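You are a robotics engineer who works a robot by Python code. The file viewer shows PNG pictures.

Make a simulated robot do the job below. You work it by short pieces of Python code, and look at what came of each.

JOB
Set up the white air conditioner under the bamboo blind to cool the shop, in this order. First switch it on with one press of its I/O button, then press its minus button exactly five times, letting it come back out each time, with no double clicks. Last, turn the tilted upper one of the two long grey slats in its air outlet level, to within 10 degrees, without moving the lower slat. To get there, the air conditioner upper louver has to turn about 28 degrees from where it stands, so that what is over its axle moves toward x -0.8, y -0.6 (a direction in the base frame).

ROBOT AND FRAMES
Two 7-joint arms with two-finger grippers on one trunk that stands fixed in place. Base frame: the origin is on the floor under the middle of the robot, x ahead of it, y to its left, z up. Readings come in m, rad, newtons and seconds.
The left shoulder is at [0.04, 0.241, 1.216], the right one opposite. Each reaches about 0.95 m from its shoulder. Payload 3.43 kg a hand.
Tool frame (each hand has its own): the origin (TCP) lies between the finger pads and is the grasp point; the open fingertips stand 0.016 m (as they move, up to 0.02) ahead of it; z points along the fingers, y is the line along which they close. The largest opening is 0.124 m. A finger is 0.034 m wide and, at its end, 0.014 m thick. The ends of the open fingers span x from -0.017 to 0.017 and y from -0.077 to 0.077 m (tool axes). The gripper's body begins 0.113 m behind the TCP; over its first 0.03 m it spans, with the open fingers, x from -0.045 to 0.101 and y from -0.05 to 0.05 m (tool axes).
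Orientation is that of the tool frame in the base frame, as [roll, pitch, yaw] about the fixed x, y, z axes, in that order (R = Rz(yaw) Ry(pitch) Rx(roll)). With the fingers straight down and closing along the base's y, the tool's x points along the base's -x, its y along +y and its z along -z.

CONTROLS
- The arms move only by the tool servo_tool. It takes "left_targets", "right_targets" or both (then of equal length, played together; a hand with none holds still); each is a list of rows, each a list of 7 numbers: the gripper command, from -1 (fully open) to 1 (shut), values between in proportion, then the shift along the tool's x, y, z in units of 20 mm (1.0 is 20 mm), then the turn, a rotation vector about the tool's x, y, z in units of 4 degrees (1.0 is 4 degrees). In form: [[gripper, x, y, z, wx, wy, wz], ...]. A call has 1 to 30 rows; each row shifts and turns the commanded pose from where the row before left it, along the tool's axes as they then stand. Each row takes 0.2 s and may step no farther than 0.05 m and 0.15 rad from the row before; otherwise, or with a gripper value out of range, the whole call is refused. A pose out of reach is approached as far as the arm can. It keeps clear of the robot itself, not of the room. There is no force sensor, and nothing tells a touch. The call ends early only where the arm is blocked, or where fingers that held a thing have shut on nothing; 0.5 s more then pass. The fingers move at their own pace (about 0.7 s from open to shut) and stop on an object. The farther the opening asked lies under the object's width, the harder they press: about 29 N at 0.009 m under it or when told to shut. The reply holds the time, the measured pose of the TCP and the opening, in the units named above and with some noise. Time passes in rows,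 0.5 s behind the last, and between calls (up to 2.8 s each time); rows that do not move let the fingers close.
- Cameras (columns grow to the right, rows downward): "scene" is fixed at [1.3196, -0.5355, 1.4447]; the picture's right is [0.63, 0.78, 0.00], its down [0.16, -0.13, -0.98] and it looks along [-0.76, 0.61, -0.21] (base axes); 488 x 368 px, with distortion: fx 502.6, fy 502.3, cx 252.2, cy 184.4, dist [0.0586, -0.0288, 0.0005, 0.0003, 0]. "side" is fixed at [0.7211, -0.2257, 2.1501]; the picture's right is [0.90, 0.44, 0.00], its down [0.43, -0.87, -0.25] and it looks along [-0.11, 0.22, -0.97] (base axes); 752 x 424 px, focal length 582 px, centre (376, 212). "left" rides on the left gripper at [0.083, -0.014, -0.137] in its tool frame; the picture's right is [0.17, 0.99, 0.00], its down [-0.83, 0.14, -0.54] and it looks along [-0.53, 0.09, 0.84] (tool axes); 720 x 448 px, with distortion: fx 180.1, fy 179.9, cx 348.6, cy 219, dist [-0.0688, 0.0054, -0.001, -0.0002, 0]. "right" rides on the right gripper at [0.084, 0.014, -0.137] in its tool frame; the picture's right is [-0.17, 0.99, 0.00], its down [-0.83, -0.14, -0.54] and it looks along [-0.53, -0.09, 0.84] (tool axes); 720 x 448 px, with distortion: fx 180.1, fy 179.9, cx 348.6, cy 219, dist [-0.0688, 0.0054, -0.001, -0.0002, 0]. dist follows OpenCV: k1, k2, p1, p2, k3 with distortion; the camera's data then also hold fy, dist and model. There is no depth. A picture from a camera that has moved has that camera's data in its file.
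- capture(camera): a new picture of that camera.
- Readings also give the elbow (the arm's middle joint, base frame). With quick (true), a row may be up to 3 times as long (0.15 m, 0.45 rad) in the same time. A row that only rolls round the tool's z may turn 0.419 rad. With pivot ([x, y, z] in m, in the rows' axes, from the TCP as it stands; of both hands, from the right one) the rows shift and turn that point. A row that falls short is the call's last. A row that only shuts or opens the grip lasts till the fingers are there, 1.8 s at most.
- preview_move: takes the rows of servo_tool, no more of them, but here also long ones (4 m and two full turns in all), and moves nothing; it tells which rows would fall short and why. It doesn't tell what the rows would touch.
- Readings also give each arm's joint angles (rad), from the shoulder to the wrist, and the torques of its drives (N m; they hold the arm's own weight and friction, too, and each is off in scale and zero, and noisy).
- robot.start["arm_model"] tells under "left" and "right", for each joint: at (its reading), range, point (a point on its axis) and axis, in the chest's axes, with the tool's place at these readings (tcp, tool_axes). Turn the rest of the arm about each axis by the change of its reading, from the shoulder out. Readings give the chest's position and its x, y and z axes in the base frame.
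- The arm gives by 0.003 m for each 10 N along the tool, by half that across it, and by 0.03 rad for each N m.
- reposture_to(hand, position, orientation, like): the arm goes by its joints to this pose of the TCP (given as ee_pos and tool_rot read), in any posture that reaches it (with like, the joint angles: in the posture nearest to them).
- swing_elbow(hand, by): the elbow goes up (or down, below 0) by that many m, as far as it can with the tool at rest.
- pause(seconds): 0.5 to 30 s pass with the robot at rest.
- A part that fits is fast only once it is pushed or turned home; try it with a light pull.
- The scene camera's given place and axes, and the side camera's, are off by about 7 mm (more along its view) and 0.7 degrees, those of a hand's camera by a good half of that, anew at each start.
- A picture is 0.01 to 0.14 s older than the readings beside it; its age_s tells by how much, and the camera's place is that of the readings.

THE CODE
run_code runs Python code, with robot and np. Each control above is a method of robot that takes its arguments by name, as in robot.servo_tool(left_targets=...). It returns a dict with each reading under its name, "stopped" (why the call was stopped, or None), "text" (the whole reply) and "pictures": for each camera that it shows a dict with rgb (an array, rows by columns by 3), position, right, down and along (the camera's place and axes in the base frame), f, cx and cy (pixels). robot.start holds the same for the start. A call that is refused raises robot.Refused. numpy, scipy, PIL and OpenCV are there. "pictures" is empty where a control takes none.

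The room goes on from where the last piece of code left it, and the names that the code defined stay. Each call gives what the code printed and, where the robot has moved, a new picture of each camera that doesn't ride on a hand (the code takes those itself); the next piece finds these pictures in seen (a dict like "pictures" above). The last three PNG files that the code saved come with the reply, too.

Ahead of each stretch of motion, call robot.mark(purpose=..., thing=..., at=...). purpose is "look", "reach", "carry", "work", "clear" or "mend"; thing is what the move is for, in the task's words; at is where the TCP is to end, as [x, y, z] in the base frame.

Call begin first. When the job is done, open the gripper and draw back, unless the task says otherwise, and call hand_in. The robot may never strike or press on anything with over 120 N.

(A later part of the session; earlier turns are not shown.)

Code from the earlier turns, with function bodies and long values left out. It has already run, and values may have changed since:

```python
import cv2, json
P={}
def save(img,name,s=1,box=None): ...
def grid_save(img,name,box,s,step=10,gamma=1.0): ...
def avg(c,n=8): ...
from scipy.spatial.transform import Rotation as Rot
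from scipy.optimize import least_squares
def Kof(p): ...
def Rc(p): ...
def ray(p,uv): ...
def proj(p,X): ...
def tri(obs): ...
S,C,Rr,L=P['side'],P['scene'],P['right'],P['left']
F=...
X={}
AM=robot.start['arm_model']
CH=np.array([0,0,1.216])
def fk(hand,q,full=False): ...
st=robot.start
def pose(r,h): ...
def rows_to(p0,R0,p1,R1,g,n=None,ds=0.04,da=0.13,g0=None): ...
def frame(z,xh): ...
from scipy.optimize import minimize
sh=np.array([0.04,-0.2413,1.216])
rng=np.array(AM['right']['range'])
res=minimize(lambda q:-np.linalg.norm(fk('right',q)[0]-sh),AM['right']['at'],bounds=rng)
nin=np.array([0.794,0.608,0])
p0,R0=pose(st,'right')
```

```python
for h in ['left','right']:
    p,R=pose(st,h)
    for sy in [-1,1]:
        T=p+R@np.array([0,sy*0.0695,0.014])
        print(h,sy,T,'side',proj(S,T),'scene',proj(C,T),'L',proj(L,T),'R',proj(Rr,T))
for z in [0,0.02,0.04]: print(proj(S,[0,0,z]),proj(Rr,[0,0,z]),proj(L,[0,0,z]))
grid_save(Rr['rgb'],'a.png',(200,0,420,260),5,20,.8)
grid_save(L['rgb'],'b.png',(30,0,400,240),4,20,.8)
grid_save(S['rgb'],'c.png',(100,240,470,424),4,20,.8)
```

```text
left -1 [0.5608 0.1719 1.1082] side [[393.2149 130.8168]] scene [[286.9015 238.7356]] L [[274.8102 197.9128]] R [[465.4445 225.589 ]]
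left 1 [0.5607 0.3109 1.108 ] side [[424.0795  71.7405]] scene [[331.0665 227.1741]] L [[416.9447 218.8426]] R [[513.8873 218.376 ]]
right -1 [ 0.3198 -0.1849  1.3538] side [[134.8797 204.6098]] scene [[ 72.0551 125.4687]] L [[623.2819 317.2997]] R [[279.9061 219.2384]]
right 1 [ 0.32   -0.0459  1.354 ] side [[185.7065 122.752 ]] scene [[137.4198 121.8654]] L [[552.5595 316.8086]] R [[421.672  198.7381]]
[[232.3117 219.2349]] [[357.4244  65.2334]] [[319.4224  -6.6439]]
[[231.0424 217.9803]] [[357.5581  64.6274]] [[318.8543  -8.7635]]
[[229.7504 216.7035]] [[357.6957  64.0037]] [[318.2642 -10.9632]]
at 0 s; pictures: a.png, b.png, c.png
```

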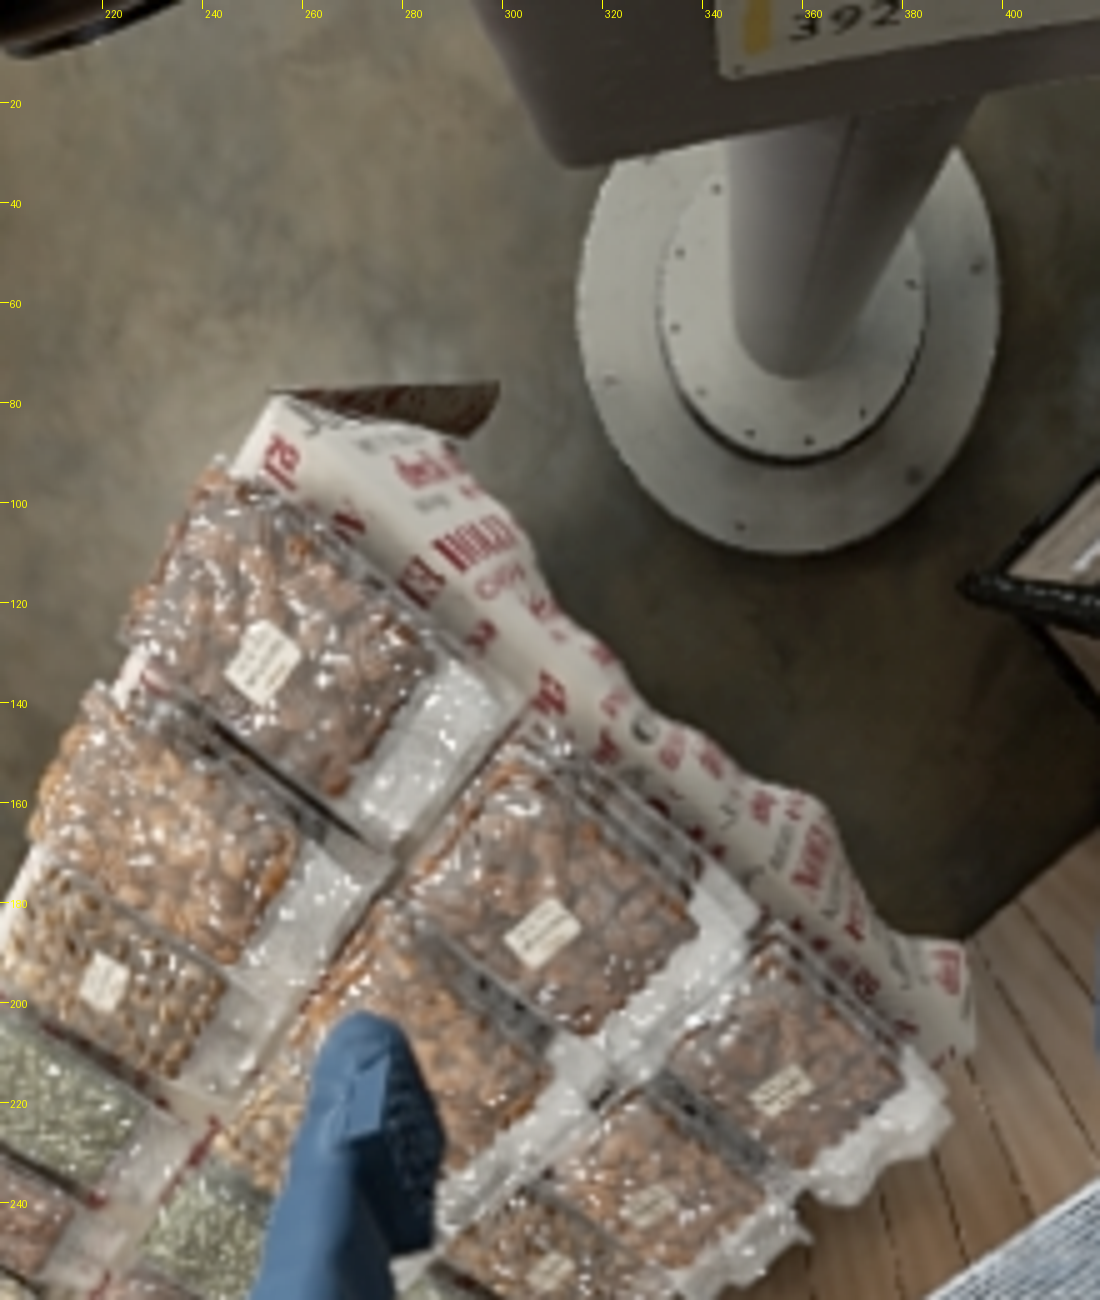

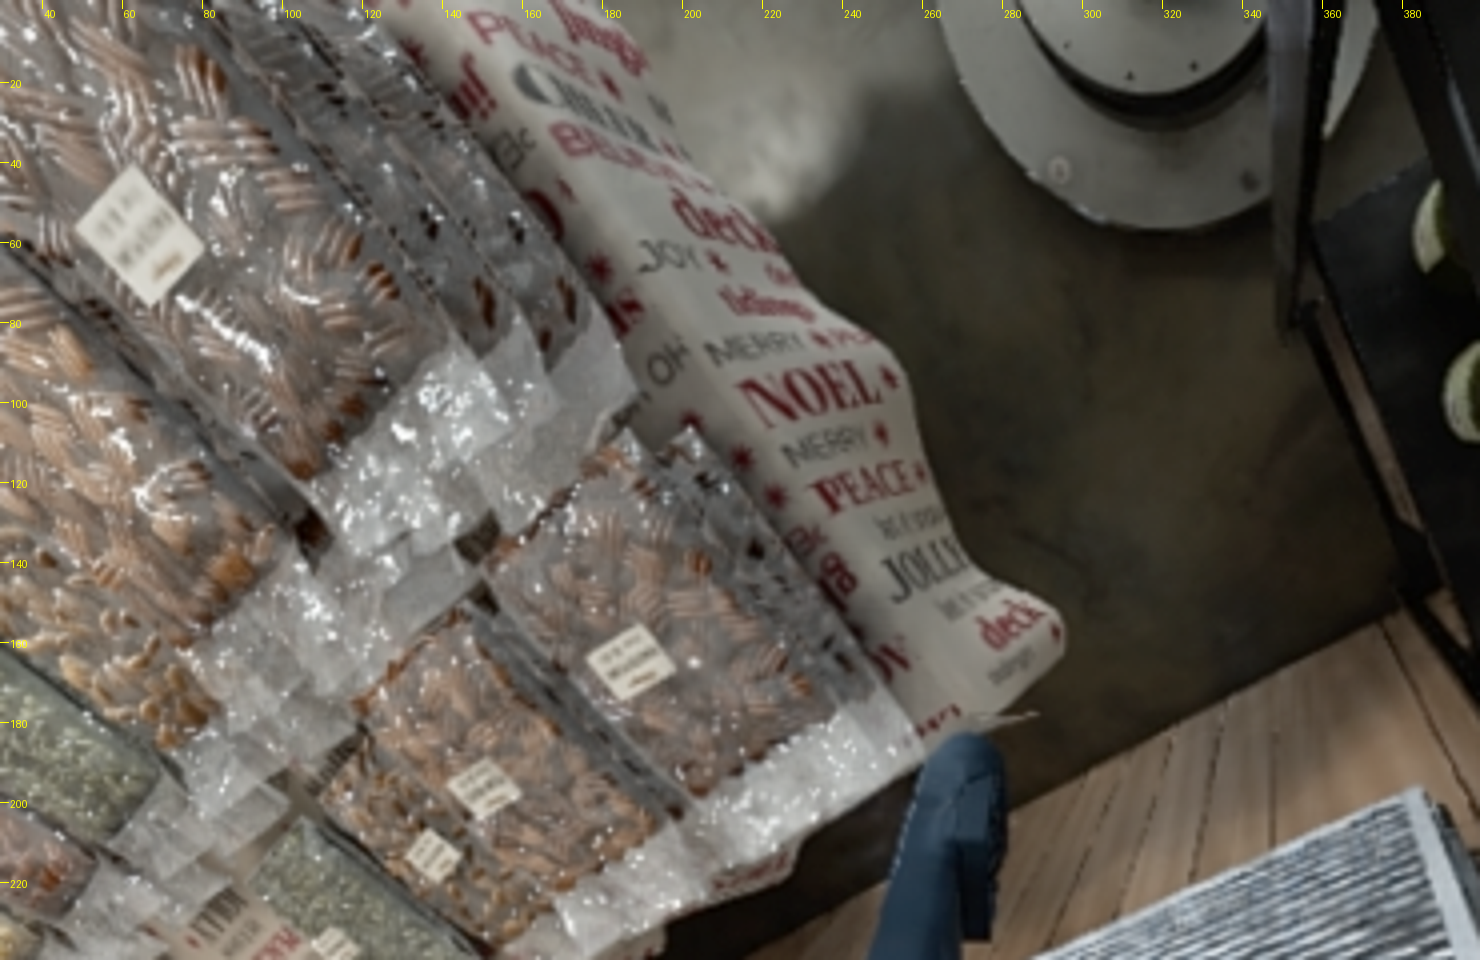

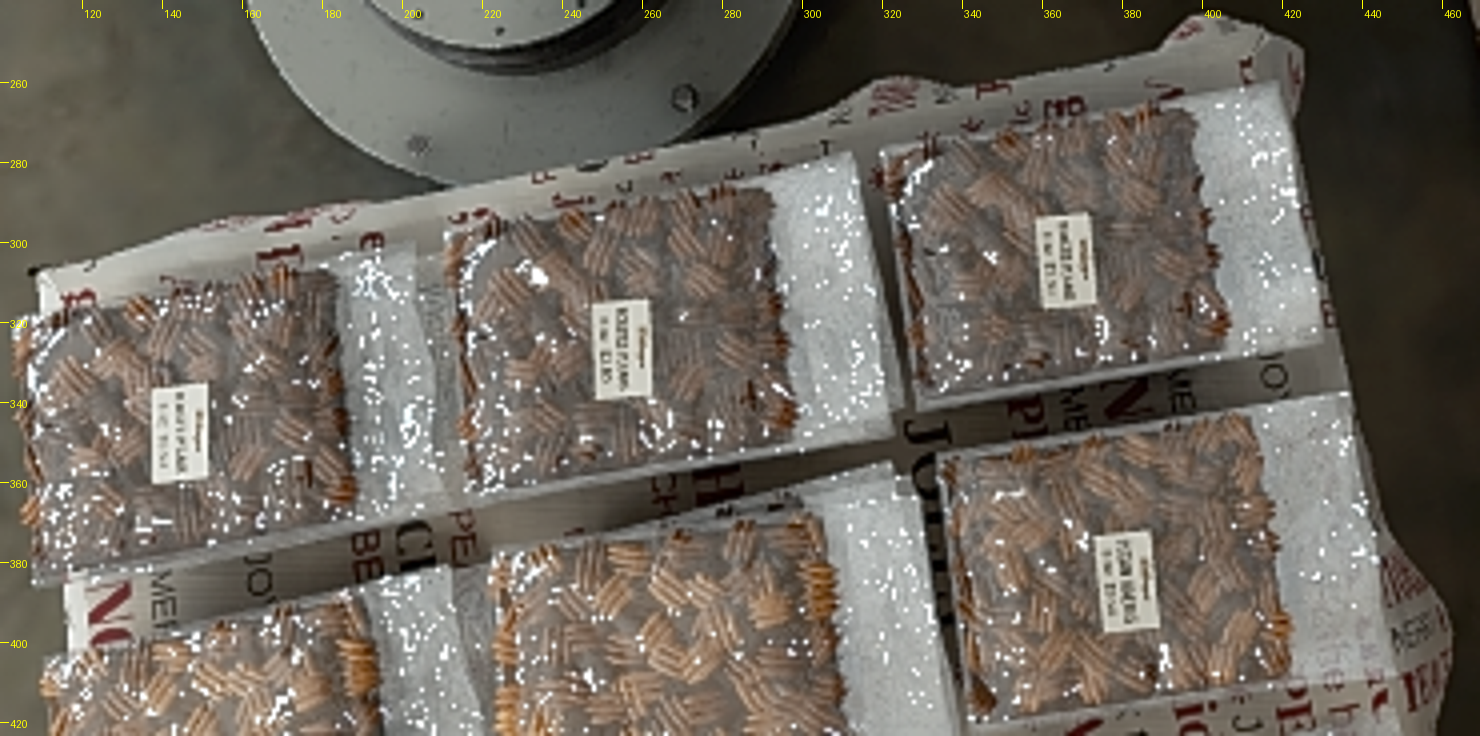

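```python
cams={'S':S,'C':C,'R':Rr,'L':L}
OB={
'io':dict(S=(568.7,332),R=(393.2,331.3),C=(398.3,306)),
'minus':dict(S=(576,356.5),R=(385,335.6),C=(400,323),L=(165.8,383.3)),
'plus':dict(S=(582.5,381.5),R=(377.3,338.8),C=(402,344),L=(158,382.3)),
'led':dict(S=(583,333.3),R=(395.5,344.5),C=(406,276)),
'up_near':dict(S=(560.5,309.5),R=(402,337.3),C=(386.3,263.5)),
'lo_near':dict(S=(554,309.5),R=(399.3,326.5),C=(384,291.5)),
'up_far':dict(S=(494,56.5),C=(382,185)),
'outlet_near_top':dict(S=(579.5,307),R=(405.3,345.2),C=(405.5,251)),
'top_near':dict(S=(617.7,403),C=(425,286.3)),
'top_far':dict(S=(511.5,29),C=(397.5,166.5)),
'gb_near':dict(S=(526.5,390),R=(363.7,273.8),L=(225.5,267.5)),
'gb_far':dict(S=(462.7,130),R=(466.5,202),L=(384,196)),
'd_nb':dict(S=(595.5,387.3),R=(378,347),L=(150.3,399.3),C=(411,321)),
'd_fb':dict(S=(585.3,350.3),R=(389.3,343),L=(162.3,399)),
'd_nt':dict(S=(602.2,387.8),R=(378.8,355.7),L=(140,416.3),C=(412.5,295)),
'd_ft':dict(S=(591.5,350),R=(390.7,351),L=(152.3,417),C=(408.5,273)),
'lab1':dict(S=(144.5,347.8),R=(252.1,131.9)),
'lab2':dict(S=(255,326.8),R=(307.9,186.1),L=(64.8,59)),
'lab3':dict(S=(366,304.5),R=(356.1,217.5),L=(187.3,165)),
'lab4':dict(S=(381.3,385),R=(329.5,240.9),L=(150.5,196.8)),
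'b0':dict(S=(256.3,155.5),R=(394.9,52.7)),
'b1':dict(S=(295.5,203),R=(382.1,94.3),L=(341.8,44.5)),
'b2':dict(S=(270.5,263.8),R=(347.5,104.7),L=(294.3,41.8)),
'b3':dict(S=(204.3,275.5),R=(321.7,75.7)),
'b4':dict(S=(165.3,225),R=(329.5,31.5)),
}
known=[]
for h,sy,uv in [('left',-1,(287.8,234)),('left',1,(332,221)),('right',-1,(71,123.3)),('right',1,(136.5,118.5))]:
    p,R=pose(st,h); known.append(('C',p+R@np.array([0,sy*0.0695,0.013]),uv,1.0))
p,R=pose(st,'left');known.append(('S',p+R@np.array([0,-0.0695,0.013]),(393,129.5),2.0))
keys=list(OB)
def adj(p,d):
    q=dict(p);R=Rot.from_rotvec(d[3:]).as_matrix()
    q['position']=p['position']+d[:3]
    for k in ['right','down','along']: q[k]=R@p[k]
    return q
def resid(x):
    cs={c:adj(cams[c],x[6*i:6*i+6]) for i,c in enumerate(cams)}
    Y=dict(zip(keys,x[24:].reshape(-1,3)));r=[]
    for i,c in enumerate(cams):
        s=1 if c in 'SC' else .55
        r+=list(x[6*i:6*i+3]/(0.005*s))+list(x[6*i+3:6*i+6]/(0.008*s))
    for k in keys:
        for c,uv in OB[k].items(): r+=list((proj(cs[c],Y[k])[0]-uv)/(0.8 if c in 'SC' else 0.5))
    for c,T,uv,s in known: r+=list((proj(cs[c],T)[0]-uv)/s)
    for a,b in [('io','plus'),('io','minus'),('up_near','up_far'),('top_near','top_far'),('b0','b2'),('b1','b3'),('b2','b4'),('b0','b1')]: r.append((Y[a][2]-Y[b][2])/0.001)
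    r+=list((Y['b0']+Y['b3'])[:2]/0.003)+list((Y['b1']+Y['b4'])[:2]/0.003)
    return np.array(r)
x0=np.r_[np.zeros(24),np.concatenate([tri([(cams[c],uv) for c,uv in OB[k].items()])[0] for k in keys])]
sol=least_squares(resid,x0,loss='soft_l1',x_scale=0.01)
print(sol.cost,sol.x[:24].reshape(4,6))
cov=np.linalg.inv(sol.jac.T@sol.jac);sd=np.sqrt(np.diag(cov))[24:].reshape(-1,3)
Y=dict(zip(keys,sol.x[24:].reshape(-1,3)))
for i,k in enumerate(keys): print(k,Y[k],sd[i],round(np.linalg.norm(Y[k]-sh),4))
```

```text
17.137252664752715 [[-0.0027 -0.0013  0.008  -0.0056 -0.0033 -0.0011]
 [-0.0015  0.0008  0.0019 -0.0177  0.0007 -0.0028]
 [ 0.0034 -0.0001 -0.0011  0.0015  0.0015  0.0044]
 [-0.001   0.001   0.0002 -0.0002 -0.0005 -0.0021]]
io [ 0.9885 -0.0473  1.1693] [0.0025 0.0026 0.0019] 0.9693
minus [ 1.0143 -0.0805  1.17  ] [0.0025 0.0025 0.0018] 0.9885
plus [ 1.0393 -0.1126  1.1678] [0.0026 0.0026 0.0019] 1.0087
led [ 0.9979 -0.0477  1.2118] [0.0024 0.0025 0.0019] 0.9773
up_near [ 0.9536 -0.0256  1.2082] [0.0026 0.0028 0.0019] 0.9387
lo_near [ 0.9521 -0.0246  1.1694] [0.0023 0.0024 0.0019] 0.9386
up_far [0.676  0.338  1.2086] [0.0024 0.0028 0.002 ] 0.8603
outlet_near_top [ 0.9735 -0.0149  1.2277] [0.0024 0.0025 0.0019] 0.9607
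top_near [ 1.071  -0.1268  1.2462] [0.0027 0.0028 0.0019] 1.0378
top_far [0.6841 0.3779 1.2462] [0.0025 0.0029 0.002 ] 0.894
gb_near [ 1.0487 -0.1426  0.8135] [0.0036 0.003  0.0035] 1.0905
gb_far [0.6694 0.3577 0.813 ] [0.003  0.0028 0.0055] 0.9578
d_nb [ 1.0499 -0.1139  1.1973] [0.0026 0.0027 0.0019] 1.0181
d_fb [ 1.0148 -0.0689  1.1976] [0.0027 0.0026 0.0019] 0.9901
d_nt [ 1.0501 -0.1138  1.226 ] [0.0026 0.0027 0.0018] 1.0182
d_ft [ 1.0146 -0.0685  1.2263] [0.0025 0.0025 0.0018] 0.9899
lab1 [ 0.2534 -0.4347  0.843 ] [0.0028 0.0033 0.0071] 0.4712
lab2 [ 0.46   -0.2847  0.8935] [0.0021 0.0023 0.0029] 0.5313
lab3 [ 0.6485 -0.1343  0.8495] [0.0023 0.0022 0.0031] 0.7184
lab4 [ 0.7552 -0.2738  0.8496] [0.0026 0.0027 0.003 ] 0.8042
b0 [-0.0264  0.2443  0.0335] [0.0023 0.0026 0.0112] 1.2801
b1 [0.1966 0.1446 0.0334] [0.0021 0.0021 0.0112] 1.2538
b2 [ 0.2224 -0.101   0.0335] [0.0024 0.0026 0.0112] 1.2047
b3 [ 0.0261 -0.244   0.0334] [0.0023 0.0026 0.0112] 1.1827
b4 [-0.1963 -0.1448  0.0335] [0.0026 0.0023 0.0112] 1.2097
at 0 s; pictures: none, as the robot has not moved
```

```python
CS={c:adj(cams[c],sol.x[6*i:6*i+6]) for i,c in enumerate(cams)}
def onz(p,uv,z):
    o,d=ray(p,uv);return o+d*(z-o[2])/d[2]
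print('post',onz(CS['S'],(342,208),0),onz(CS['R'],(393,117),0))
def path_rows(p0,R0,poses,g):
    rows=[];p,R=p0,R0
    for i,(p1,R1) in enumerate(poses):
        gg=g[i] if np.ndim(g) else g
        rows.append([float(v) for v in [gg,*(R.T@(p1-p)/0.02),*(Rot.from_matrix(R.T@R1).as_rotvec()/np.radians(4))]])
        p,R=p1,R1
    return rows
def ease(n,ramp=3):
    w=np.array([min(1,(i+1)/(ramp+1),(n-i)/(ramp+1)) for i in range(n)]);return np.cumsum(w)/w.sum()
def line(p0,R0,p1,R1,n,ramp=3):
    rv=Rot.from_matrix(R0.T@R1).as_rotvec()
    return [(p0+(p1-p0)*s,R0@Rot.from_rotvec(rv*s).as_matrix()) for s in ease(n,ramp)]
tipL=np.array([0,0.066,0.016])
u=Y['io']-sh;u/=np.linalg.norm(u)
Rio=frame(u,[0,0,-1])@Rot.from_rotvec([np.arctan2(0.066,0.261),0,0]).as_matrix()
print(Rio, Rio@np.array([0,0.066,0.261])/0.2692,u)
ppre=Y['io']-0.06*u-Rio@tipL
print(ppre)
rows=path_rows(p0,R0,line(p0,R0,ppre,Rio,18),-1)
print(robot.preview_move(right_targets=rows)['text'])
for d in [0.006,0.0,-0.003,-0.006,-0.01,-0.02]:
    r2=rows+path_rows(ppre,Rio,line(ppre,Rio,Y['io']-d*u-Rio@tipL,Rio,3,0),-1)
    print(d,robot.preview_move(right_targets=r2)['text'])
```

```text
post [0.3573 0.2124 0.    ] [0.352 0.218 0.   ]
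[[-0.0472  0.0456  0.9978]
 [-0.0097  0.9989 -0.0461]
 [-0.9988 -0.0118 -0.0467]] [ 0.9786  0.2002 -0.0482] [ 0.9786  0.2002 -0.0482]
[ 0.9108 -0.1245  1.1737]
right hand would fall short: row 17 (row 17: joint 3, 5 at its end (1 is at the shoulder); short by 0.023 m and 0.07 rad; another posture of the arm reaches the last pose)
0.006 right hand would fall short: row 17 (row 17: joint 3, 5 at its end (1 is at the shoulder); short by 0.023 m and 0.07 rad; another posture of the arm reaches the last pose)
0.0 right hand would fall short: row 17 (row 17: joint 3, 5 at its end (1 is at the shoulder); short by 0.023 m and 0.07 rad; another posture of the arm reaches the last pose)
-0.003 right hand would fall short: row 17 (row 17: joint 3, 5 at its end (1 is at the shoulder); short by 0.023 m and 0.07 rad; no clear posture reaches the last pose from here)
-0.006 right hand would fall short: row 17 (row 17: joint 3, 5 at its end (1 is at the shoulder); short by 0.023 m and 0.07 rad; no clear posture reaches the last pose from here)
-0.01 right hand would fall short: row 17 (row 17: joint 3, 5 at its end (1 is at the shoulder); short by 0.023 m and 0.07 rad; no clear posture reaches the last pose from here)
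-0.02 right hand would fall short: row 17 (row 17: joint 3, 5 at its end (1 is at the shoulder); short by 0.023 m and 0.07 rad; no clear posture reaches the last pose from here)
at 0 s; pictures: scene, side
```

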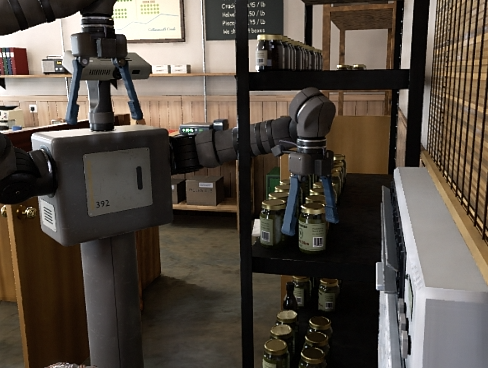

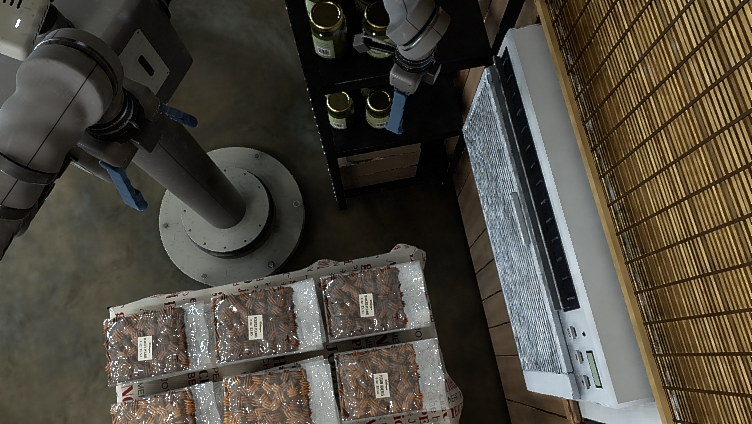

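```python
def ik(hand,p,R,q0,w=0.02,qref=None):
    rg=np.array(AM[hand]['range']);q0=np.clip(q0,rg[:,0]+1e-3,rg[:,1]-1e-3)
    qref=q0 if qref is None else qref
    def f(q):
        a,B=fk(hand,q);return np.r_[(a-p)*30,Rot.from_matrix(B@R.T).as_rotvec()*5,w*(q-qref)]
    s=least_squares(f,q0,bounds=(rg[:,0],rg[:,1]))
    return s.x,np.linalg.norm(s.fun[:3])/30,np.linalg.norm(s.fun[3:6])/5
q0=np.array(st['right_joint angles'])
for roll,sy in [(0,1),(-30,1),(-60,1),(-90,1),(30,1),(60,1),(90,1),(90,-1),(120,-1),(150,-1),(-90,-1),(-120,-1),(-150,-1)]:
    Rt=frame(u,[0,0,-1])@Rot.from_rotvec([0,0,np.radians(roll)]).as_matrix()@Rot.from_rotvec([sy*np.arctan2(0.066,0.261),0,0]).as_matrix()
    tp=np.array([0,sy*0.066,0.016])
    pp=Y['io']-0.06*u-Rt@tp
    rows=path_rows(p0,R0,line(p0,R0,pp,Rt,20),-1)+path_rows(pp,Rt,line(pp,Rt,pp+0.06*u,Rt,4,0),-1)
    other=pp+0.06*u+Rt@np.array([0,-sy*0.066,0.016])
    print(roll,sy,'x',Rt[:,0].round(2),'other',other,(other@nin).round(3),robot.preview_move(right_targets=rows)['text'])
```

```text
0 1 x [-0.05 -0.01 -1.  ] other [ 0.9825 -0.1791  1.1709] 0.671 right hand would fall short: row 18, 19 (row 18: joint 3, 5 at its end (1 is at the shoulder); short by 0.009 m and 0.035 rad; another posture of the arm reaches the last pose)
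-30 1 x [ 0.06 -0.5  -0.87] other [ 0.9821 -0.1617  1.2348] 0.681 right hand would fall short: row 17, 18, 19 (row 17: joint 3, 5 at its end (1 is at the shoulder); short by 0.014 m and 0.052 rad; another posture of the arm reaches the last pose)
-60 1 x [ 0.15 -0.85 -0.5 ] other [ 0.9749 -0.1153  1.2816] 0.704 right hand would fall short: row 16, 17, 18, 19, 20 (row 16: joint 3, 5 at its end (1 is at the shoulder); short by 0.004 m and 0.017 rad; another posture of the arm reaches the last pose)
-90 1 x [ 0.2  -0.98 -0.  ] other [ 0.9629 -0.0525  1.2987] 0.733 right hand would fall short: row 16, 17, 18, 19, 20 (row 16: joint 3, 5 at its end (1 is at the shoulder); short by 0.022 m and 0.087 rad; another posture of the arm reaches the last pose)
30 1 x [-0.14  0.48 -0.87] other [ 0.976  -0.1629  1.1069] 0.676 every row is in reach
60 1 x [-0.2   0.84 -0.5 ] other [ 0.9644 -0.1175  1.0602] 0.694 every row is in reach
90 1 x [-0.2   0.98 -0.  ] other [ 0.9508 -0.055   1.043 ] 0.722 every row is in reach
90 -1 x [-0.2   0.98 -0.  ] other [ 0.9629 -0.0525  1.2987] 0.733 right hand would fall short: row 16, 17, 18, 19, 20 (row 16: joint 5 at its end (1 is at the shoulder); short by 0.03 m and 0.105 rad; another posture of the arm reaches the last pose)
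120 -1 x [-0.15  0.85  0.5 ] other [ 0.9749 -0.1153  1.2816] 0.704 right hand would fall short: row 16, 17, 18, 19, 20 (row 16: joint 5 at its end (1 is at the shoulder); short by 0.034 m and 0.14 rad; another posture of the arm reaches the last pose)
150 -1 x [-0.06  0.5   0.87] other [ 0.9821 -0.1617  1.2348] 0.681 right hand would fall short: row 15, 16, 17, 18, 19, 20, 21, 22, 23, 24 (row 15: joint 5 at its end (1 is at the shoulder); short by 0.004 m and 0.017 rad; another posture of the arm reaches the last pose)
-90 -1 x [ 0.2  -0.98 -0.  ] other [ 0.9508 -0.055   1.043 ] 0.722 right hand would fall short: row 7 (row 7: joint 7 at its end (1 is at the shoulder); short by 0.026 m and 0.087 rad; another posture of the arm reaches the last pose)
-120 -1 x [ 0.2  -0.84  0.5 ] other [ 0.9644 -0.1175  1.0602] 0.694 right hand would fall short: row 4, 5, 6, 7, 8, 9, 10, 11, 12, 13 (row 4: joint 7 at its end (1 is at the shoulder); short by 0.016 m and 0.07 rad; another posture of the arm reaches the last pose)
-150 -1 x [ 0.14 -0.48  0.87] other [ 0.976  -0.1629  1.1069] 0.676 right hand would fall short: row 3, 4, 5, 6, 7, 8, 9, 10, 11, 12, 13, 14, 15, 16, 17, 18, 19, 20, 21, 22, 23, 24 (row 3: joint 7 at its end (1 is at the shoulder); short by 0.007 m and 0.035 rad; another posture of the arm reaches the last pose)
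at 0 s; pictures: scene, side
```

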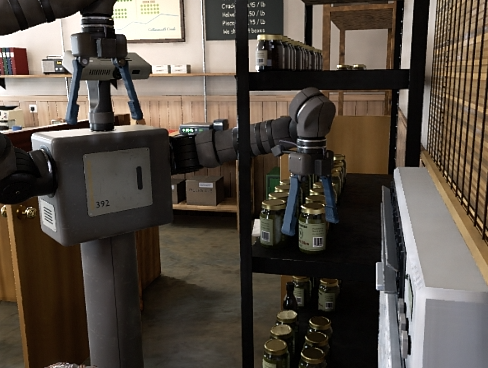

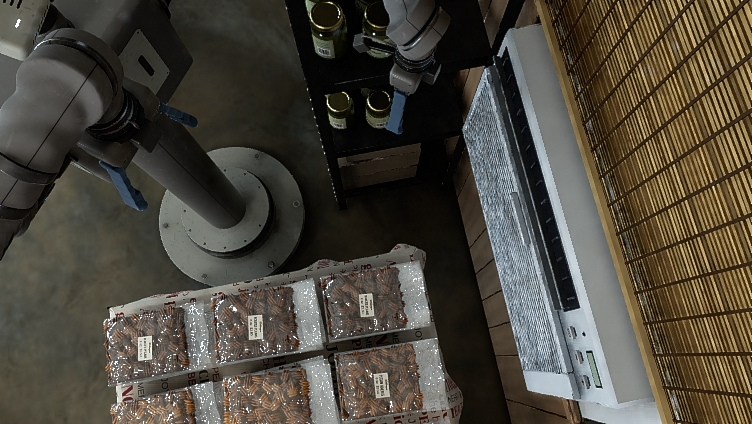

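```python
Rio=frame(u,[0,0,-1])@Rot.from_rotvec([0,0,np.radians(80)]).as_matrix()@Rot.from_rotvec([np.arctan2(0.066,0.261),0,0]).as_matrix()
ppre=Y['io']-0.06*u-Rio@tipL
rows=path_rows(p0,R0,line(p0,R0,ppre,Rio,20),-1)
pv=robot.preview_move(right_targets=rows)['text'];print(pv)
def show(r,h='right'):
    print(r['stopped'],r['time_s'],{k:r[h+'_'+k] for k in ['ee_pos','tool_rot','opening','joint angles','joint torques','elbow']})
if pv.startswith('every'):
    robot.mark(purpose='reach',thing='I/O button',at=ppre.tolist())
    r=robot.servo_tool(right_targets=rows);show(r)
    V1={c:avg(c) for c in ['right','side','scene']};r1=r
    save(V1['right']['rgb'],'r.png',2)
```

```text
every row is in reach
None 4.6 {'ee_pos': [0.8966, -0.0774, 1.116], 'tool_rot': [1.866, 0.174, 1.784], 'opening': 0.1241, 'joint angles': [1.595, 0.283, -1.724, 1.026, -2.864, 0.686, -0.595], 'joint torques': [28.47, -0.23, 9.3, -1.08, -0.58, -0.3, 0.02], 'elbow': [0.3989, -0.3149, 1.2199]}
at 5 s; pictures: scene, side, r.png
```

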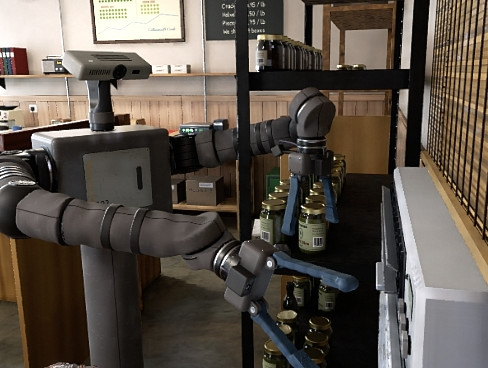

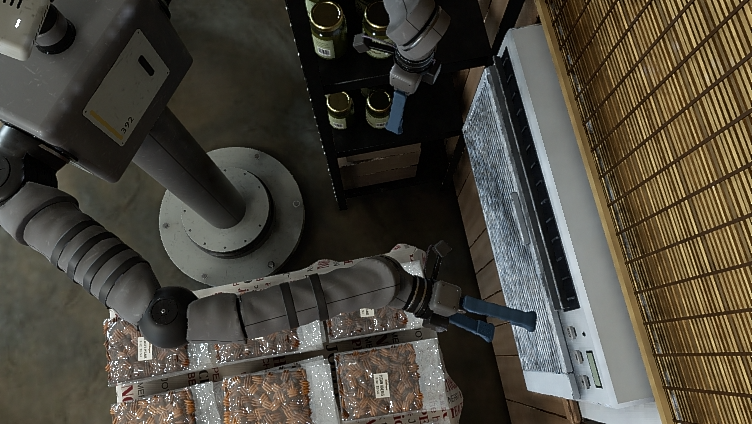

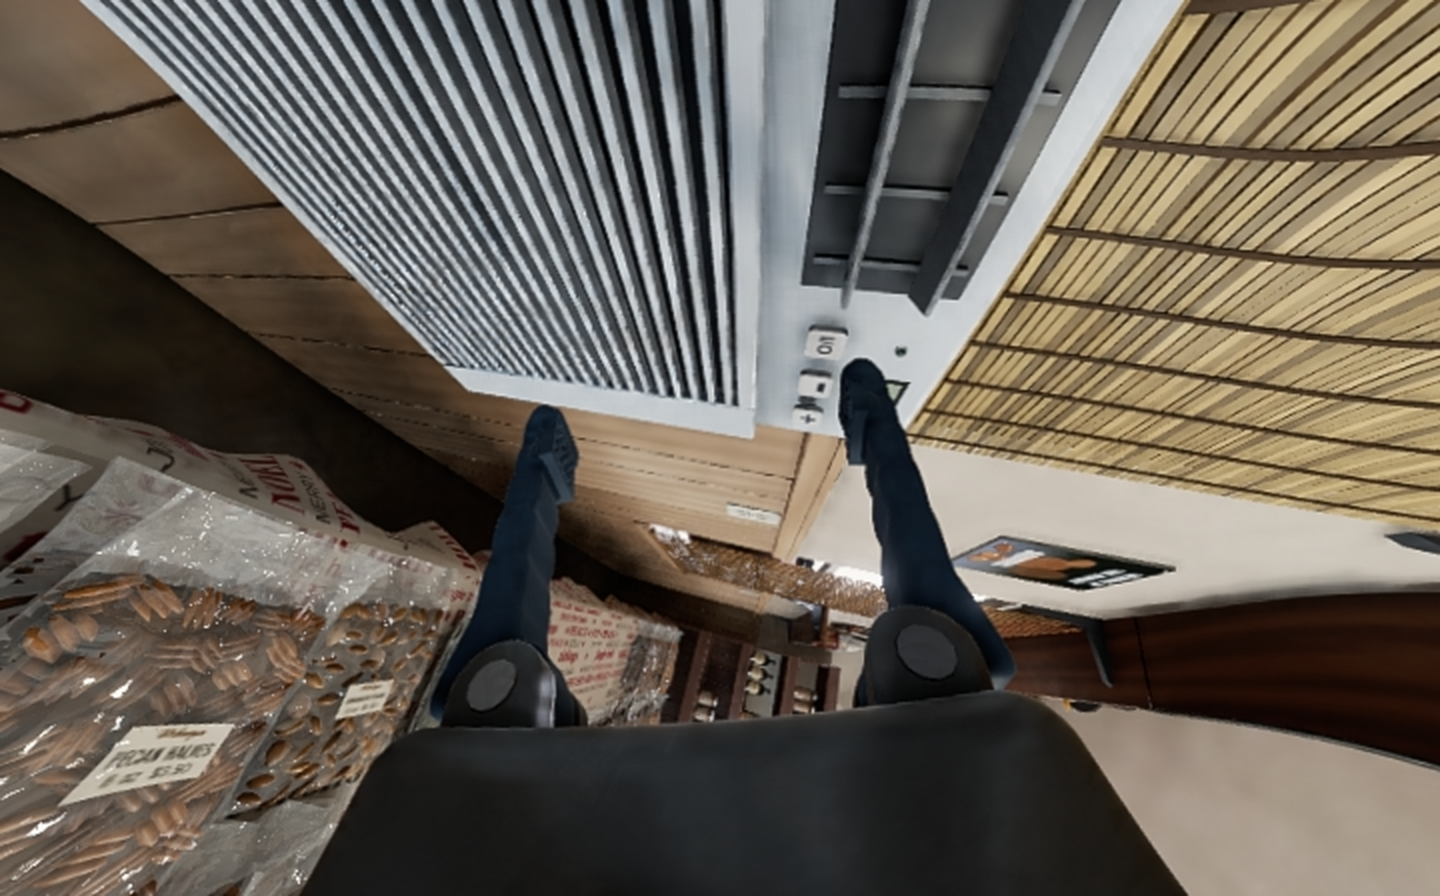

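```python
grid_save(V1['right']['rgb'],'r.png',(360,120,500,235),9,10,.9)
grid_save(V1['side']['rgb'],'s.png',(480,285,620,400),9,10,.9)
grid_save(V1['scene']['rgb'],'c.png',(300,250,430,368),9,10,.7)
p1,R1=pose(r1,'right')
for t in [[0,0.066,0.016],[0.017,0.066,0.016],[-0.017,0.066,0.016],[0,0.077,0.008],[0,0.062,0.008]]:
    T=p1+R1@np.array(t);print(t,T,proj(CS['S'],T),proj(CS['C'],T),proj(V1['right'],T))
for k in ['io','minus','plus','led','up_near','lo_near','outlet_near_top','gb_near']: print(k,proj(V1['right'],Y[k]))
print(fk('right',r1['right_joint angles'],True),p1,R1)
```

```text
[0, 0.066, 0.016] [ 0.9282 -0.0602  1.1736] [[533.1388 322.1848]] [[351.4539 289.9879]] [[416.5401 198.2681]]
[0.017, 0.066, 0.016] [ 0.9246 -0.0438  1.1707] [[534.4787 312.4386]] [[357.5222 287.8007]] [[417.0581 181.3094]]
[-0.017, 0.066, 0.016] [ 0.9317 -0.0766  1.1765] [[531.7801 332.0686]] [[345.1333 292.2686]] [[416.0012 213.556 ]]
[0, 0.077, 0.008] [ 0.9234 -0.059   1.1863] [[532.7319 319.7311]] [[349.3753 279.2859]] [[431.517  200.4119]]
[0, 0.062, 0.008] [ 0.9196 -0.0623  1.1721] [[527.6646 321.0811]] [[345.143  289.3643]] [[414.9231 202.8264]]
io [[412.1468 174.3127]]
minus [[407.5619 195.2589]]
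plus [[402.2767 210.3369]]
led [[447.1779 177.6819]]
up_near [[458.7082 162.084 ]]
lo_near [[417.8459 156.926 ]]
outlet_near_top [[476.1156 151.9435]]
gb_near [[235.9313 197.3376]]
(array([ 0.8982, -0.0776,  1.1151]), array([[-0.2069,  0.2509,  0.9456],
       [ 0.9633,  0.2212,  0.1521],
       [-0.171 ,  0.9424, -0.2875]]), array([[ 0.04  , -0.1684,  1.216 ],
       [ 0.04  , -0.2413,  1.216 ],
       [ 0.1454, -0.2719,  1.2185],
       [ 0.4003, -0.3139,  1.22  ],
       [ 0.4999, -0.2657,  1.211 ],
       [ 0.6665, -0.1149,  1.1855],
       [ 0.7186, -0.1065,  1.1697]])) [ 0.8966 -0.0774  1.116 ] [[-0.2084  0.2493  0.9457]
 [ 0.9626  0.2234  0.1532]
 [-0.1731  0.9423 -0.2865]]
at 5 s; pictures: r.png, s.png, c.png
```

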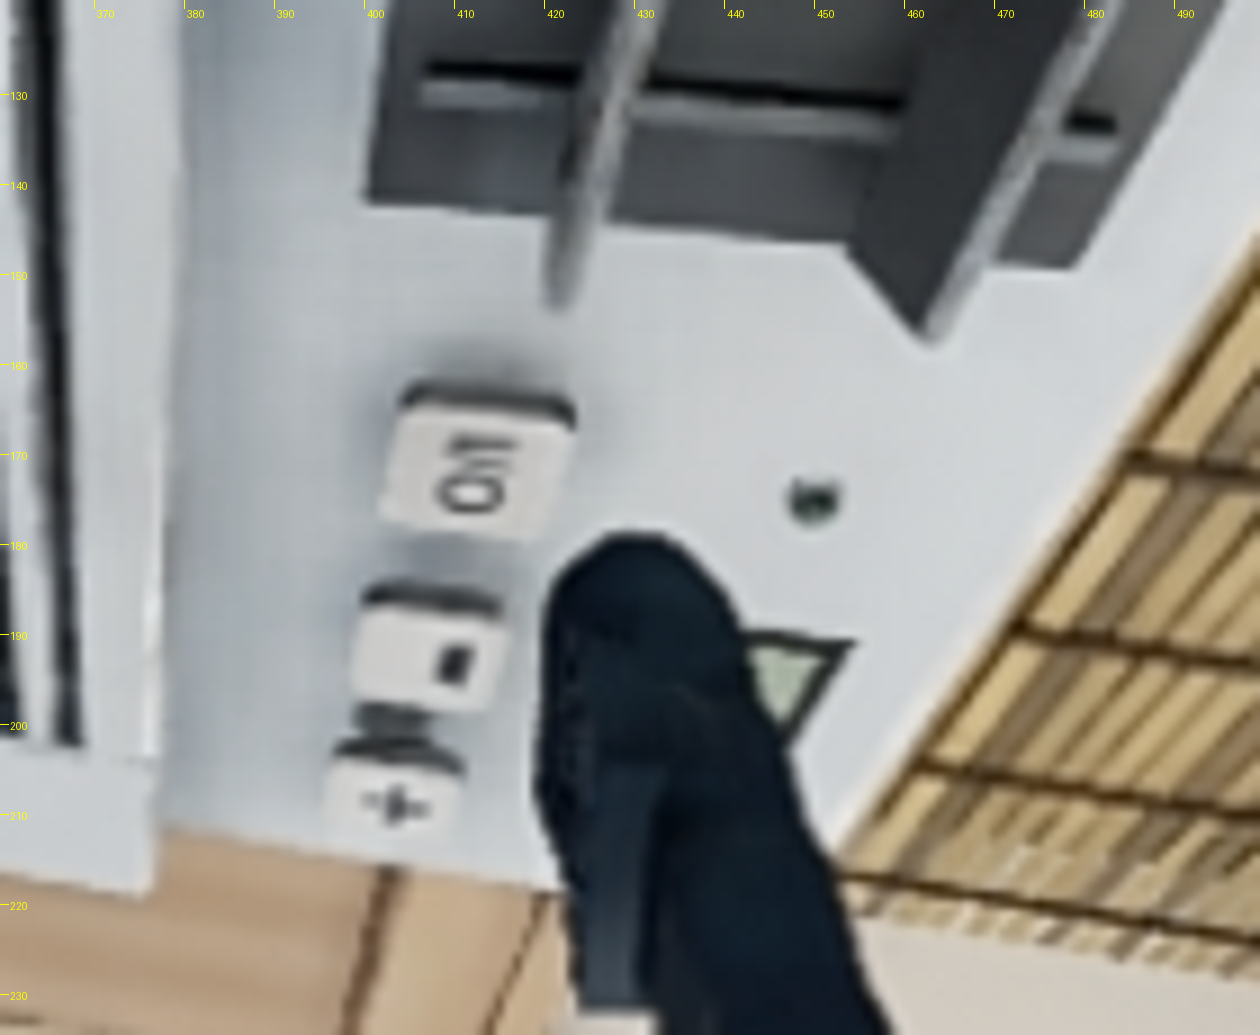

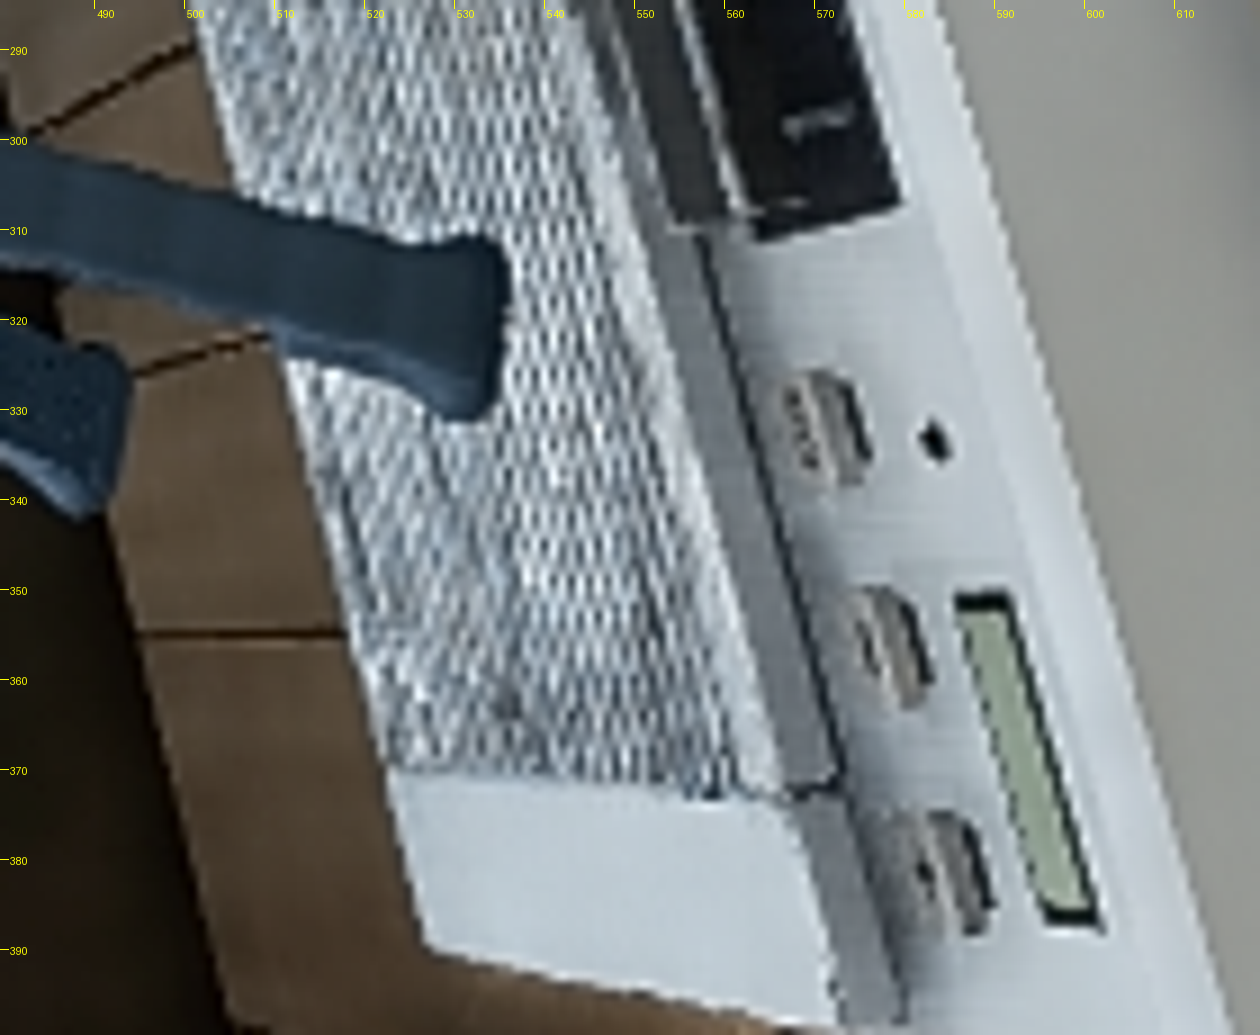

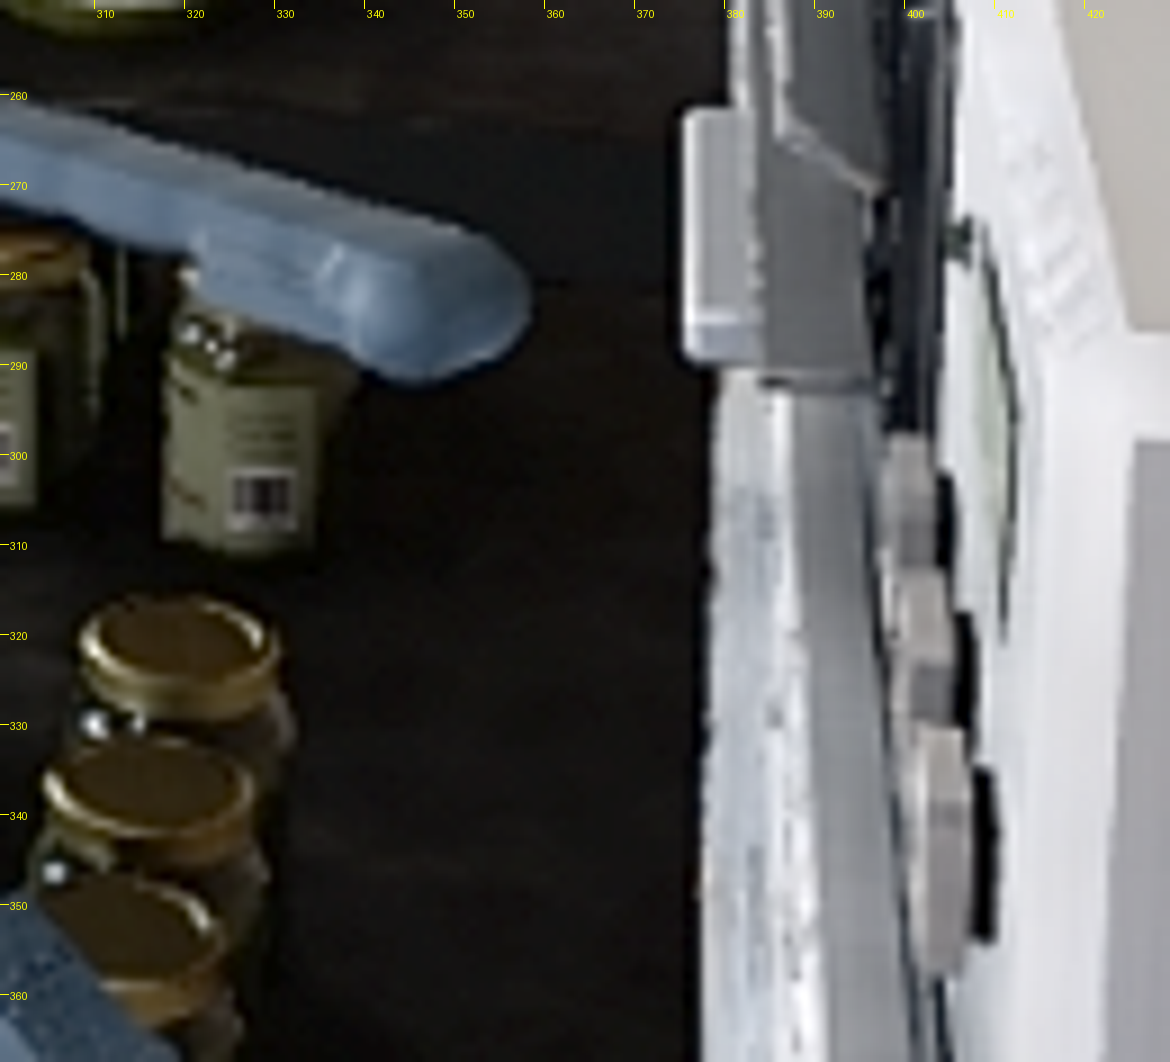

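```python
cams2={'S':S,'C':C,'R':Rr,'L':L,'R1':V1['right']}
mount={'S':0,'C':1,'R':2,'L':3,'R1':2}
def adjc(p,d):
    M=Rc(p);return adj(p,np.r_[M@d[:3],M@d[3:]])
for k,uv in dict(io=(412.2,172.2),minus=(407.3,192.8),plus=(403.3,209),led=(449.7,175.2),up_near=(463.2,157.3),lo_near=(421.7,153.7),outlet_near_top=(479,149.3),gb_near=(233.5,194.5),d_ft=(455,190.3)).items(): OB[k]['R1']=uv
OB['minus']['R']=(385,335.1);OB['minus']['S']=(575.4,356.5);OB['minus']['L']=(166.3,382.3)
OB['lab3']['R1']=(77,380)
OB['lab4']['R1']=(182.3,349.3)
known2=known+[('S',p1+R1@np.array([0,0.070,0.009]),(531,321),1.0),('C',p1+R1@np.array([0,0.070,0.009]),(348,283.3),1.0)]
def resid2(x):
    cs={c:adjc(cams2[c],x[6*mount[c]:6*mount[c]+6]) for c in cams2}
    Y=dict(zip(keys,x[24:].reshape(-1,3)));r=[]
    for i,c in enumerate('SCRL'):
        s=1 if c in 'SC' else .55
        r+=list(x[6*i:6*i+3]/(np.array([0.005,0.005,0.01])*s))+list(x[6*i+3:6*i+6]/(0.01*s))
    for k in keys:
        for c,uv in OB[k].items(): r+=list((proj(cs[c],Y[k])[0]-uv)/(0.8 if c in ('S','C','R1') else 0.5))
    for c,T,uv,s in known2: r+=list((proj(cs[c],T)[0]-uv)/s)
    for a,b in [('io','plus'),('io','minus'),('up_near','up_far'),('top_near','top_far'),('b0','b2'),('b1','b3'),('b2','b4'),('b0','b1')]: r.append((Y[a][2]-Y[b][2])/0.001)
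    r+=list((Y['b0']+Y['b3'])[:2]/0.003)+list((Y['b1']+Y['b4'])[:2]/0.003)
    return np.array(r)
sol2=least_squares(resid2,np.r_[np.zeros(24),sol.x[24:]],loss='soft_l1',x_scale=0.01)
print(sol2.cost,sol2.x[:24].reshape(4,6))
MD=dict(zip(['side','scene','right','left'],sol2.x[:24].reshape(4,6)))
def cal(c,p): return adjc(p,MD[c])
CS={c:adjc(cams2[c],sol2.x[6*mount[c]:6*mount[c]+6]) for c in cams2}
Y=dict(zip(keys,sol2.x[24:].reshape(-1,3)))
a=Y['top_far']-Y['top_near'];a[2]=0;a/=np.linalg.norm(a);b=Y['up_far']-Y['up_near'];b[2]=0;b/=np.linalg.norm(b);print(a,b)
tt=(a+b)/np.linalg.norm(a+b);nin=np.array([tt[1],-tt[0],0]);ez=np.array([0,0,1.])
AC=np.array([nin,tt,ez])
for k in keys: print(k,Y[k],AC@Y[k],round(np.linalg.norm(Y[k]-sh),4))
for c,T,uv,s in known2: print(c,proj(CS[c],T)[0]-uv)
print(proj(CS['R1'],p1+R1@np.array([0.010,0.070,0.009])))
```

```text
420.7832291589076 [[-0.0104 -0.0044 -0.0205 -0.0124  0.0096 -0.0025]
 [ 0.0012 -0.0065 -0.0057 -0.0129 -0.0007  0.0066]
 [ 0.0014  0.0054 -0.002  -0.0036 -0.0021 -0.0015]
 [-0.0009  0.0025 -0.0016 -0.0117  0.0006  0.0023]]
[-0.6103  0.7921  0.    ] [-0.6099  0.7925  0.    ]
io [ 0.9959 -0.0506  1.1745] [ 0.7582 -0.6477  1.1745] 0.9757
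minus [ 1.021  -0.0836  1.1751] [ 0.758  -0.6892  1.1751] 0.9944
plus [ 1.0471 -0.1166  1.1741] [ 0.7585 -0.7312  1.1741] 1.0156
led [ 1.0047 -0.0507  1.2183] [ 0.7651 -0.6531  1.2183] 0.9834
up_near [ 0.9587 -0.0262  1.2148] [ 0.7436 -0.6057  1.2148] 0.9436
lo_near [ 0.9588 -0.0269  1.1755] [ 0.7432 -0.6063  1.1755] 0.9443
up_far [0.6798 0.3362 1.2148] [ 0.7438 -0.1483  1.2148] 0.8619
outlet_near_top [ 0.9796 -0.0171  1.2344] [ 0.7657 -0.6112  1.2344] 0.9661
top_near [ 1.0781 -0.1306  1.2528] [ 0.7745 -0.7612  1.2528] 1.0446
top_far [0.6874 0.3765 1.2525] [ 0.7743 -0.121   1.2525] 0.8956
gb_near [ 1.061  -0.1466  0.8145] [ 0.7512 -0.7634  0.8145] 1.1012
gb_far [0.6782 0.358  0.8134] [ 0.7558 -0.1301  0.8134] 0.9636
d_nb [ 1.0574 -0.1177  1.2042] [ 0.766  -0.7384  1.2042] 1.0249
d_fb [ 1.022  -0.0722  1.2044] [ 0.7657 -0.6808  1.2044] 0.9965
d_nt [ 1.0574 -0.1177  1.233 ] [ 0.766  -0.7384  1.233 ] 1.0251
d_ft [ 1.0214 -0.0719  1.2333] [ 0.7654 -0.6801  1.2333] 0.9961
lab1 [ 0.2559 -0.4438  0.8356] [-0.068  -0.5077  0.8356] 0.482
lab2 [ 0.4664 -0.291   0.8895] [ 0.192  -0.5151  0.8895] 0.5393
lab3 [ 0.7367 -0.2982  0.681 ] [ 0.4018 -0.6857  0.681 ] 0.8803
lab4 [ 0.7774 -0.2872  0.8423] [ 0.4408 -0.7019  0.8423] 0.828
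b0 [-0.0264  0.2501 -0.0112] [ 0.1317  0.2143 -0.0112] 1.3236
b1 [ 0.2024  0.1465 -0.0112] [ 0.2498 -0.0074 -0.0112] 1.2972
b2 [ 0.2291 -0.1074 -0.0111] [ 0.116  -0.2249 -0.0111] 1.2488
b3 [ 0.0263 -0.2516 -0.0113] [-0.1327 -0.2154 -0.0113] 1.2274
b4 [-0.202  -0.1496 -0.0112] [-0.2513  0.0047 -0.0112] 1.2541
C [-0.9764  0.2521]
C [-1.276   1.3183]
C [ 1.1666 -0.1214]
C [0.7044 0.4177]
S [-0.1333 -2.4629]
S [-3.7874 -3.7822]
C [-2.7162  2.846 ]
[[421.9915 184.7471]]
at 5 s; pictures: none, as the robot has not moved
```

```python
print(proj(V1['right'],[0.7552,-0.2738,0.8496]))
del OB['lab3']['R1'];OB['lab4']['R1']=(78,379.5)
sol2=least_squares(resid2,np.r_[np.zeros(24),sol.x[24:]],loss='soft_l1',x_scale=0.01)
print(sol2.cost,sol2.x[:24].reshape(4,6))
MD=dict(zip(['side','scene','right','left'],sol2.x[:24].reshape(4,6)))
CS={c:adjc(cams2[c],sol2.x[6*mount[c]:6*mount[c]+6]) for c in cams2}
Y=dict(zip(keys,sol2.x[24:].reshape(-1,3)))
a=Y['top_far']-Y['top_near'];a[2]=0;a/=np.linalg.norm(a);b=Y['up_far']-Y['up_near'];b[2]=0;b/=np.linalg.norm(b);print(a,b)
tt=(a+b)/np.linalg.norm(a+b);nin=np.array([tt[1],-tt[0],0])
AC=np.array([nin,tt,ez])
for k in keys: print(k,Y[k],AC@Y[k],round(np.linalg.norm(Y[k]-sh),4))
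for c,T,uv,s in known2: print(c,proj(CS[c],T)[0]-uv)
print(proj(CS['R1'],p1+R1@np.array([0.010,0.070,0.009])))
print(tri([(CS['R1'],(429.5,187.5)),(CS['S'],(532,315)),(CS['C'],(352.5,282.5))]))
T,_=tri([(CS['R1'],(429.5,187.5)),(CS['S'],(532,315)),(CS['C'],(352.5,282.5))]);print(R1.T@(T-p1))
grid_save(L['rgb'],'a.png',(340,0,720,250),4,20,.55)
grid_save(Rr['rgb'],'b.png',(380,0,720,250),4,20,.55)
grid_save(C['rgb'],'c.png',(230,140,400,368),5,10,.55)
```

```text
[[ 95.4012 371.5828]]
23.711085873858877 [[-0.002  -0.0005 -0.0049 -0.0044 -0.0006  0.0003]
 [-0.0003 -0.0007  0.002  -0.0097 -0.0004  0.0171]
 [-0.0041  0.0021  0.0061  0.0031  0.0105 -0.0053]
 [ 0.0014 -0.0013 -0.      0.0021 -0.0011  0.001 ]]
[-0.6084  0.7936  0.    ] [-0.607   0.7947  0.    ]
io [ 0.9874 -0.0467  1.1662] [ 0.7557 -0.6371  1.1662] 0.9684
minus [ 1.0121 -0.0788  1.1667] [ 0.7559 -0.6777  1.1667] 0.9869
plus [ 1.0377 -0.1113  1.1658] [ 0.7565 -0.719   1.1658] 1.0074
led [ 0.9966 -0.0466  1.2097] [ 0.7631 -0.6427  1.2097] 0.9762
up_near [ 0.9519 -0.0238  1.2061] [ 0.7415 -0.5974  1.2061] 0.9375
lo_near [ 0.9508 -0.0242  1.1681] [ 0.7403 -0.597   1.1681] 0.9375
up_far [0.6748 0.3389 1.2065] [ 0.7419 -0.1409  1.2065] 0.8601
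outlet_near_top [ 0.9726 -0.0145  1.2251] [ 0.7636 -0.6026  1.2251] 0.9599
top_near [ 1.0697 -0.1256  1.244 ] [ 0.7732 -0.7498  1.244 ] 1.0366
top_far [0.683  0.3788 1.2441] [ 0.7726 -0.1142  1.2441] 0.8937
gb_near [ 1.0466 -0.1404  0.8136] [ 0.7459 -0.7475  0.8136] 1.0888
gb_far [0.6673 0.3577 0.8129] [ 0.7473 -0.1214  0.8129] 0.9564
d_nb [ 1.0485 -0.1128  1.1952] [ 0.7641 -0.7268  1.1952] 1.0169
d_fb [ 1.0134 -0.0678  1.1956] [ 0.7636 -0.6697  1.1956] 0.989
d_nt [ 1.0487 -0.1126  1.2238] [ 0.7644 -0.7268  1.2238] 1.017
d_ft [ 1.0132 -0.0672  1.2243] [ 0.7638 -0.6691  1.2243] 0.9886
lab1 [ 0.2552 -0.4321  0.8477] [-0.0599 -0.4982  0.8477] 0.4673
lab2 [ 0.4594 -0.2835  0.8939] [ 0.1925 -0.5043  0.8939] 0.5304
lab3 [ 0.647  -0.1332  0.8495] [ 0.4329 -0.499   0.8495] 0.7173
lab4 [ 0.7511 -0.2704  0.8514] [ 0.4322 -0.6712  0.8514] 0.7997
b0 [-0.0268  0.2431  0.0421] [0.1264 0.2093 0.0421] 1.2717
b1 [0.1953 0.1445 0.042 ] [ 0.2429 -0.0039  0.042 ] 1.2455
b2 [ 0.2216 -0.0993  0.0421] [ 0.1157 -0.2135  0.0421] 1.1963
b3 [ 0.0271 -0.2422  0.042 ] [-0.1256 -0.2088  0.042 ] 1.1741
b4 [-0.1945 -0.1442  0.0421] [-0.2421  0.0036  0.0421] 1.201
C [ 0.3397 -0.843 ]
C [ 0.1431 -0.1581]
C [-0.2446 -0.0065]
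C [-0.2391  0.0902]
S [ 1.5589 -0.8925]
S [0.6336 0.3861]
C [0.4926 0.2231]
[[429.5792 188.6351]]
(array([ 0.9198, -0.0498,  1.177 ]), [array([-0.3,  0. ]), array([ 0.2, -0.1]), array([-0.3, -0.1])])
[0.0112 0.0695 0.0087]
at 5 s; pictures: a.png, b.png, c.png
```

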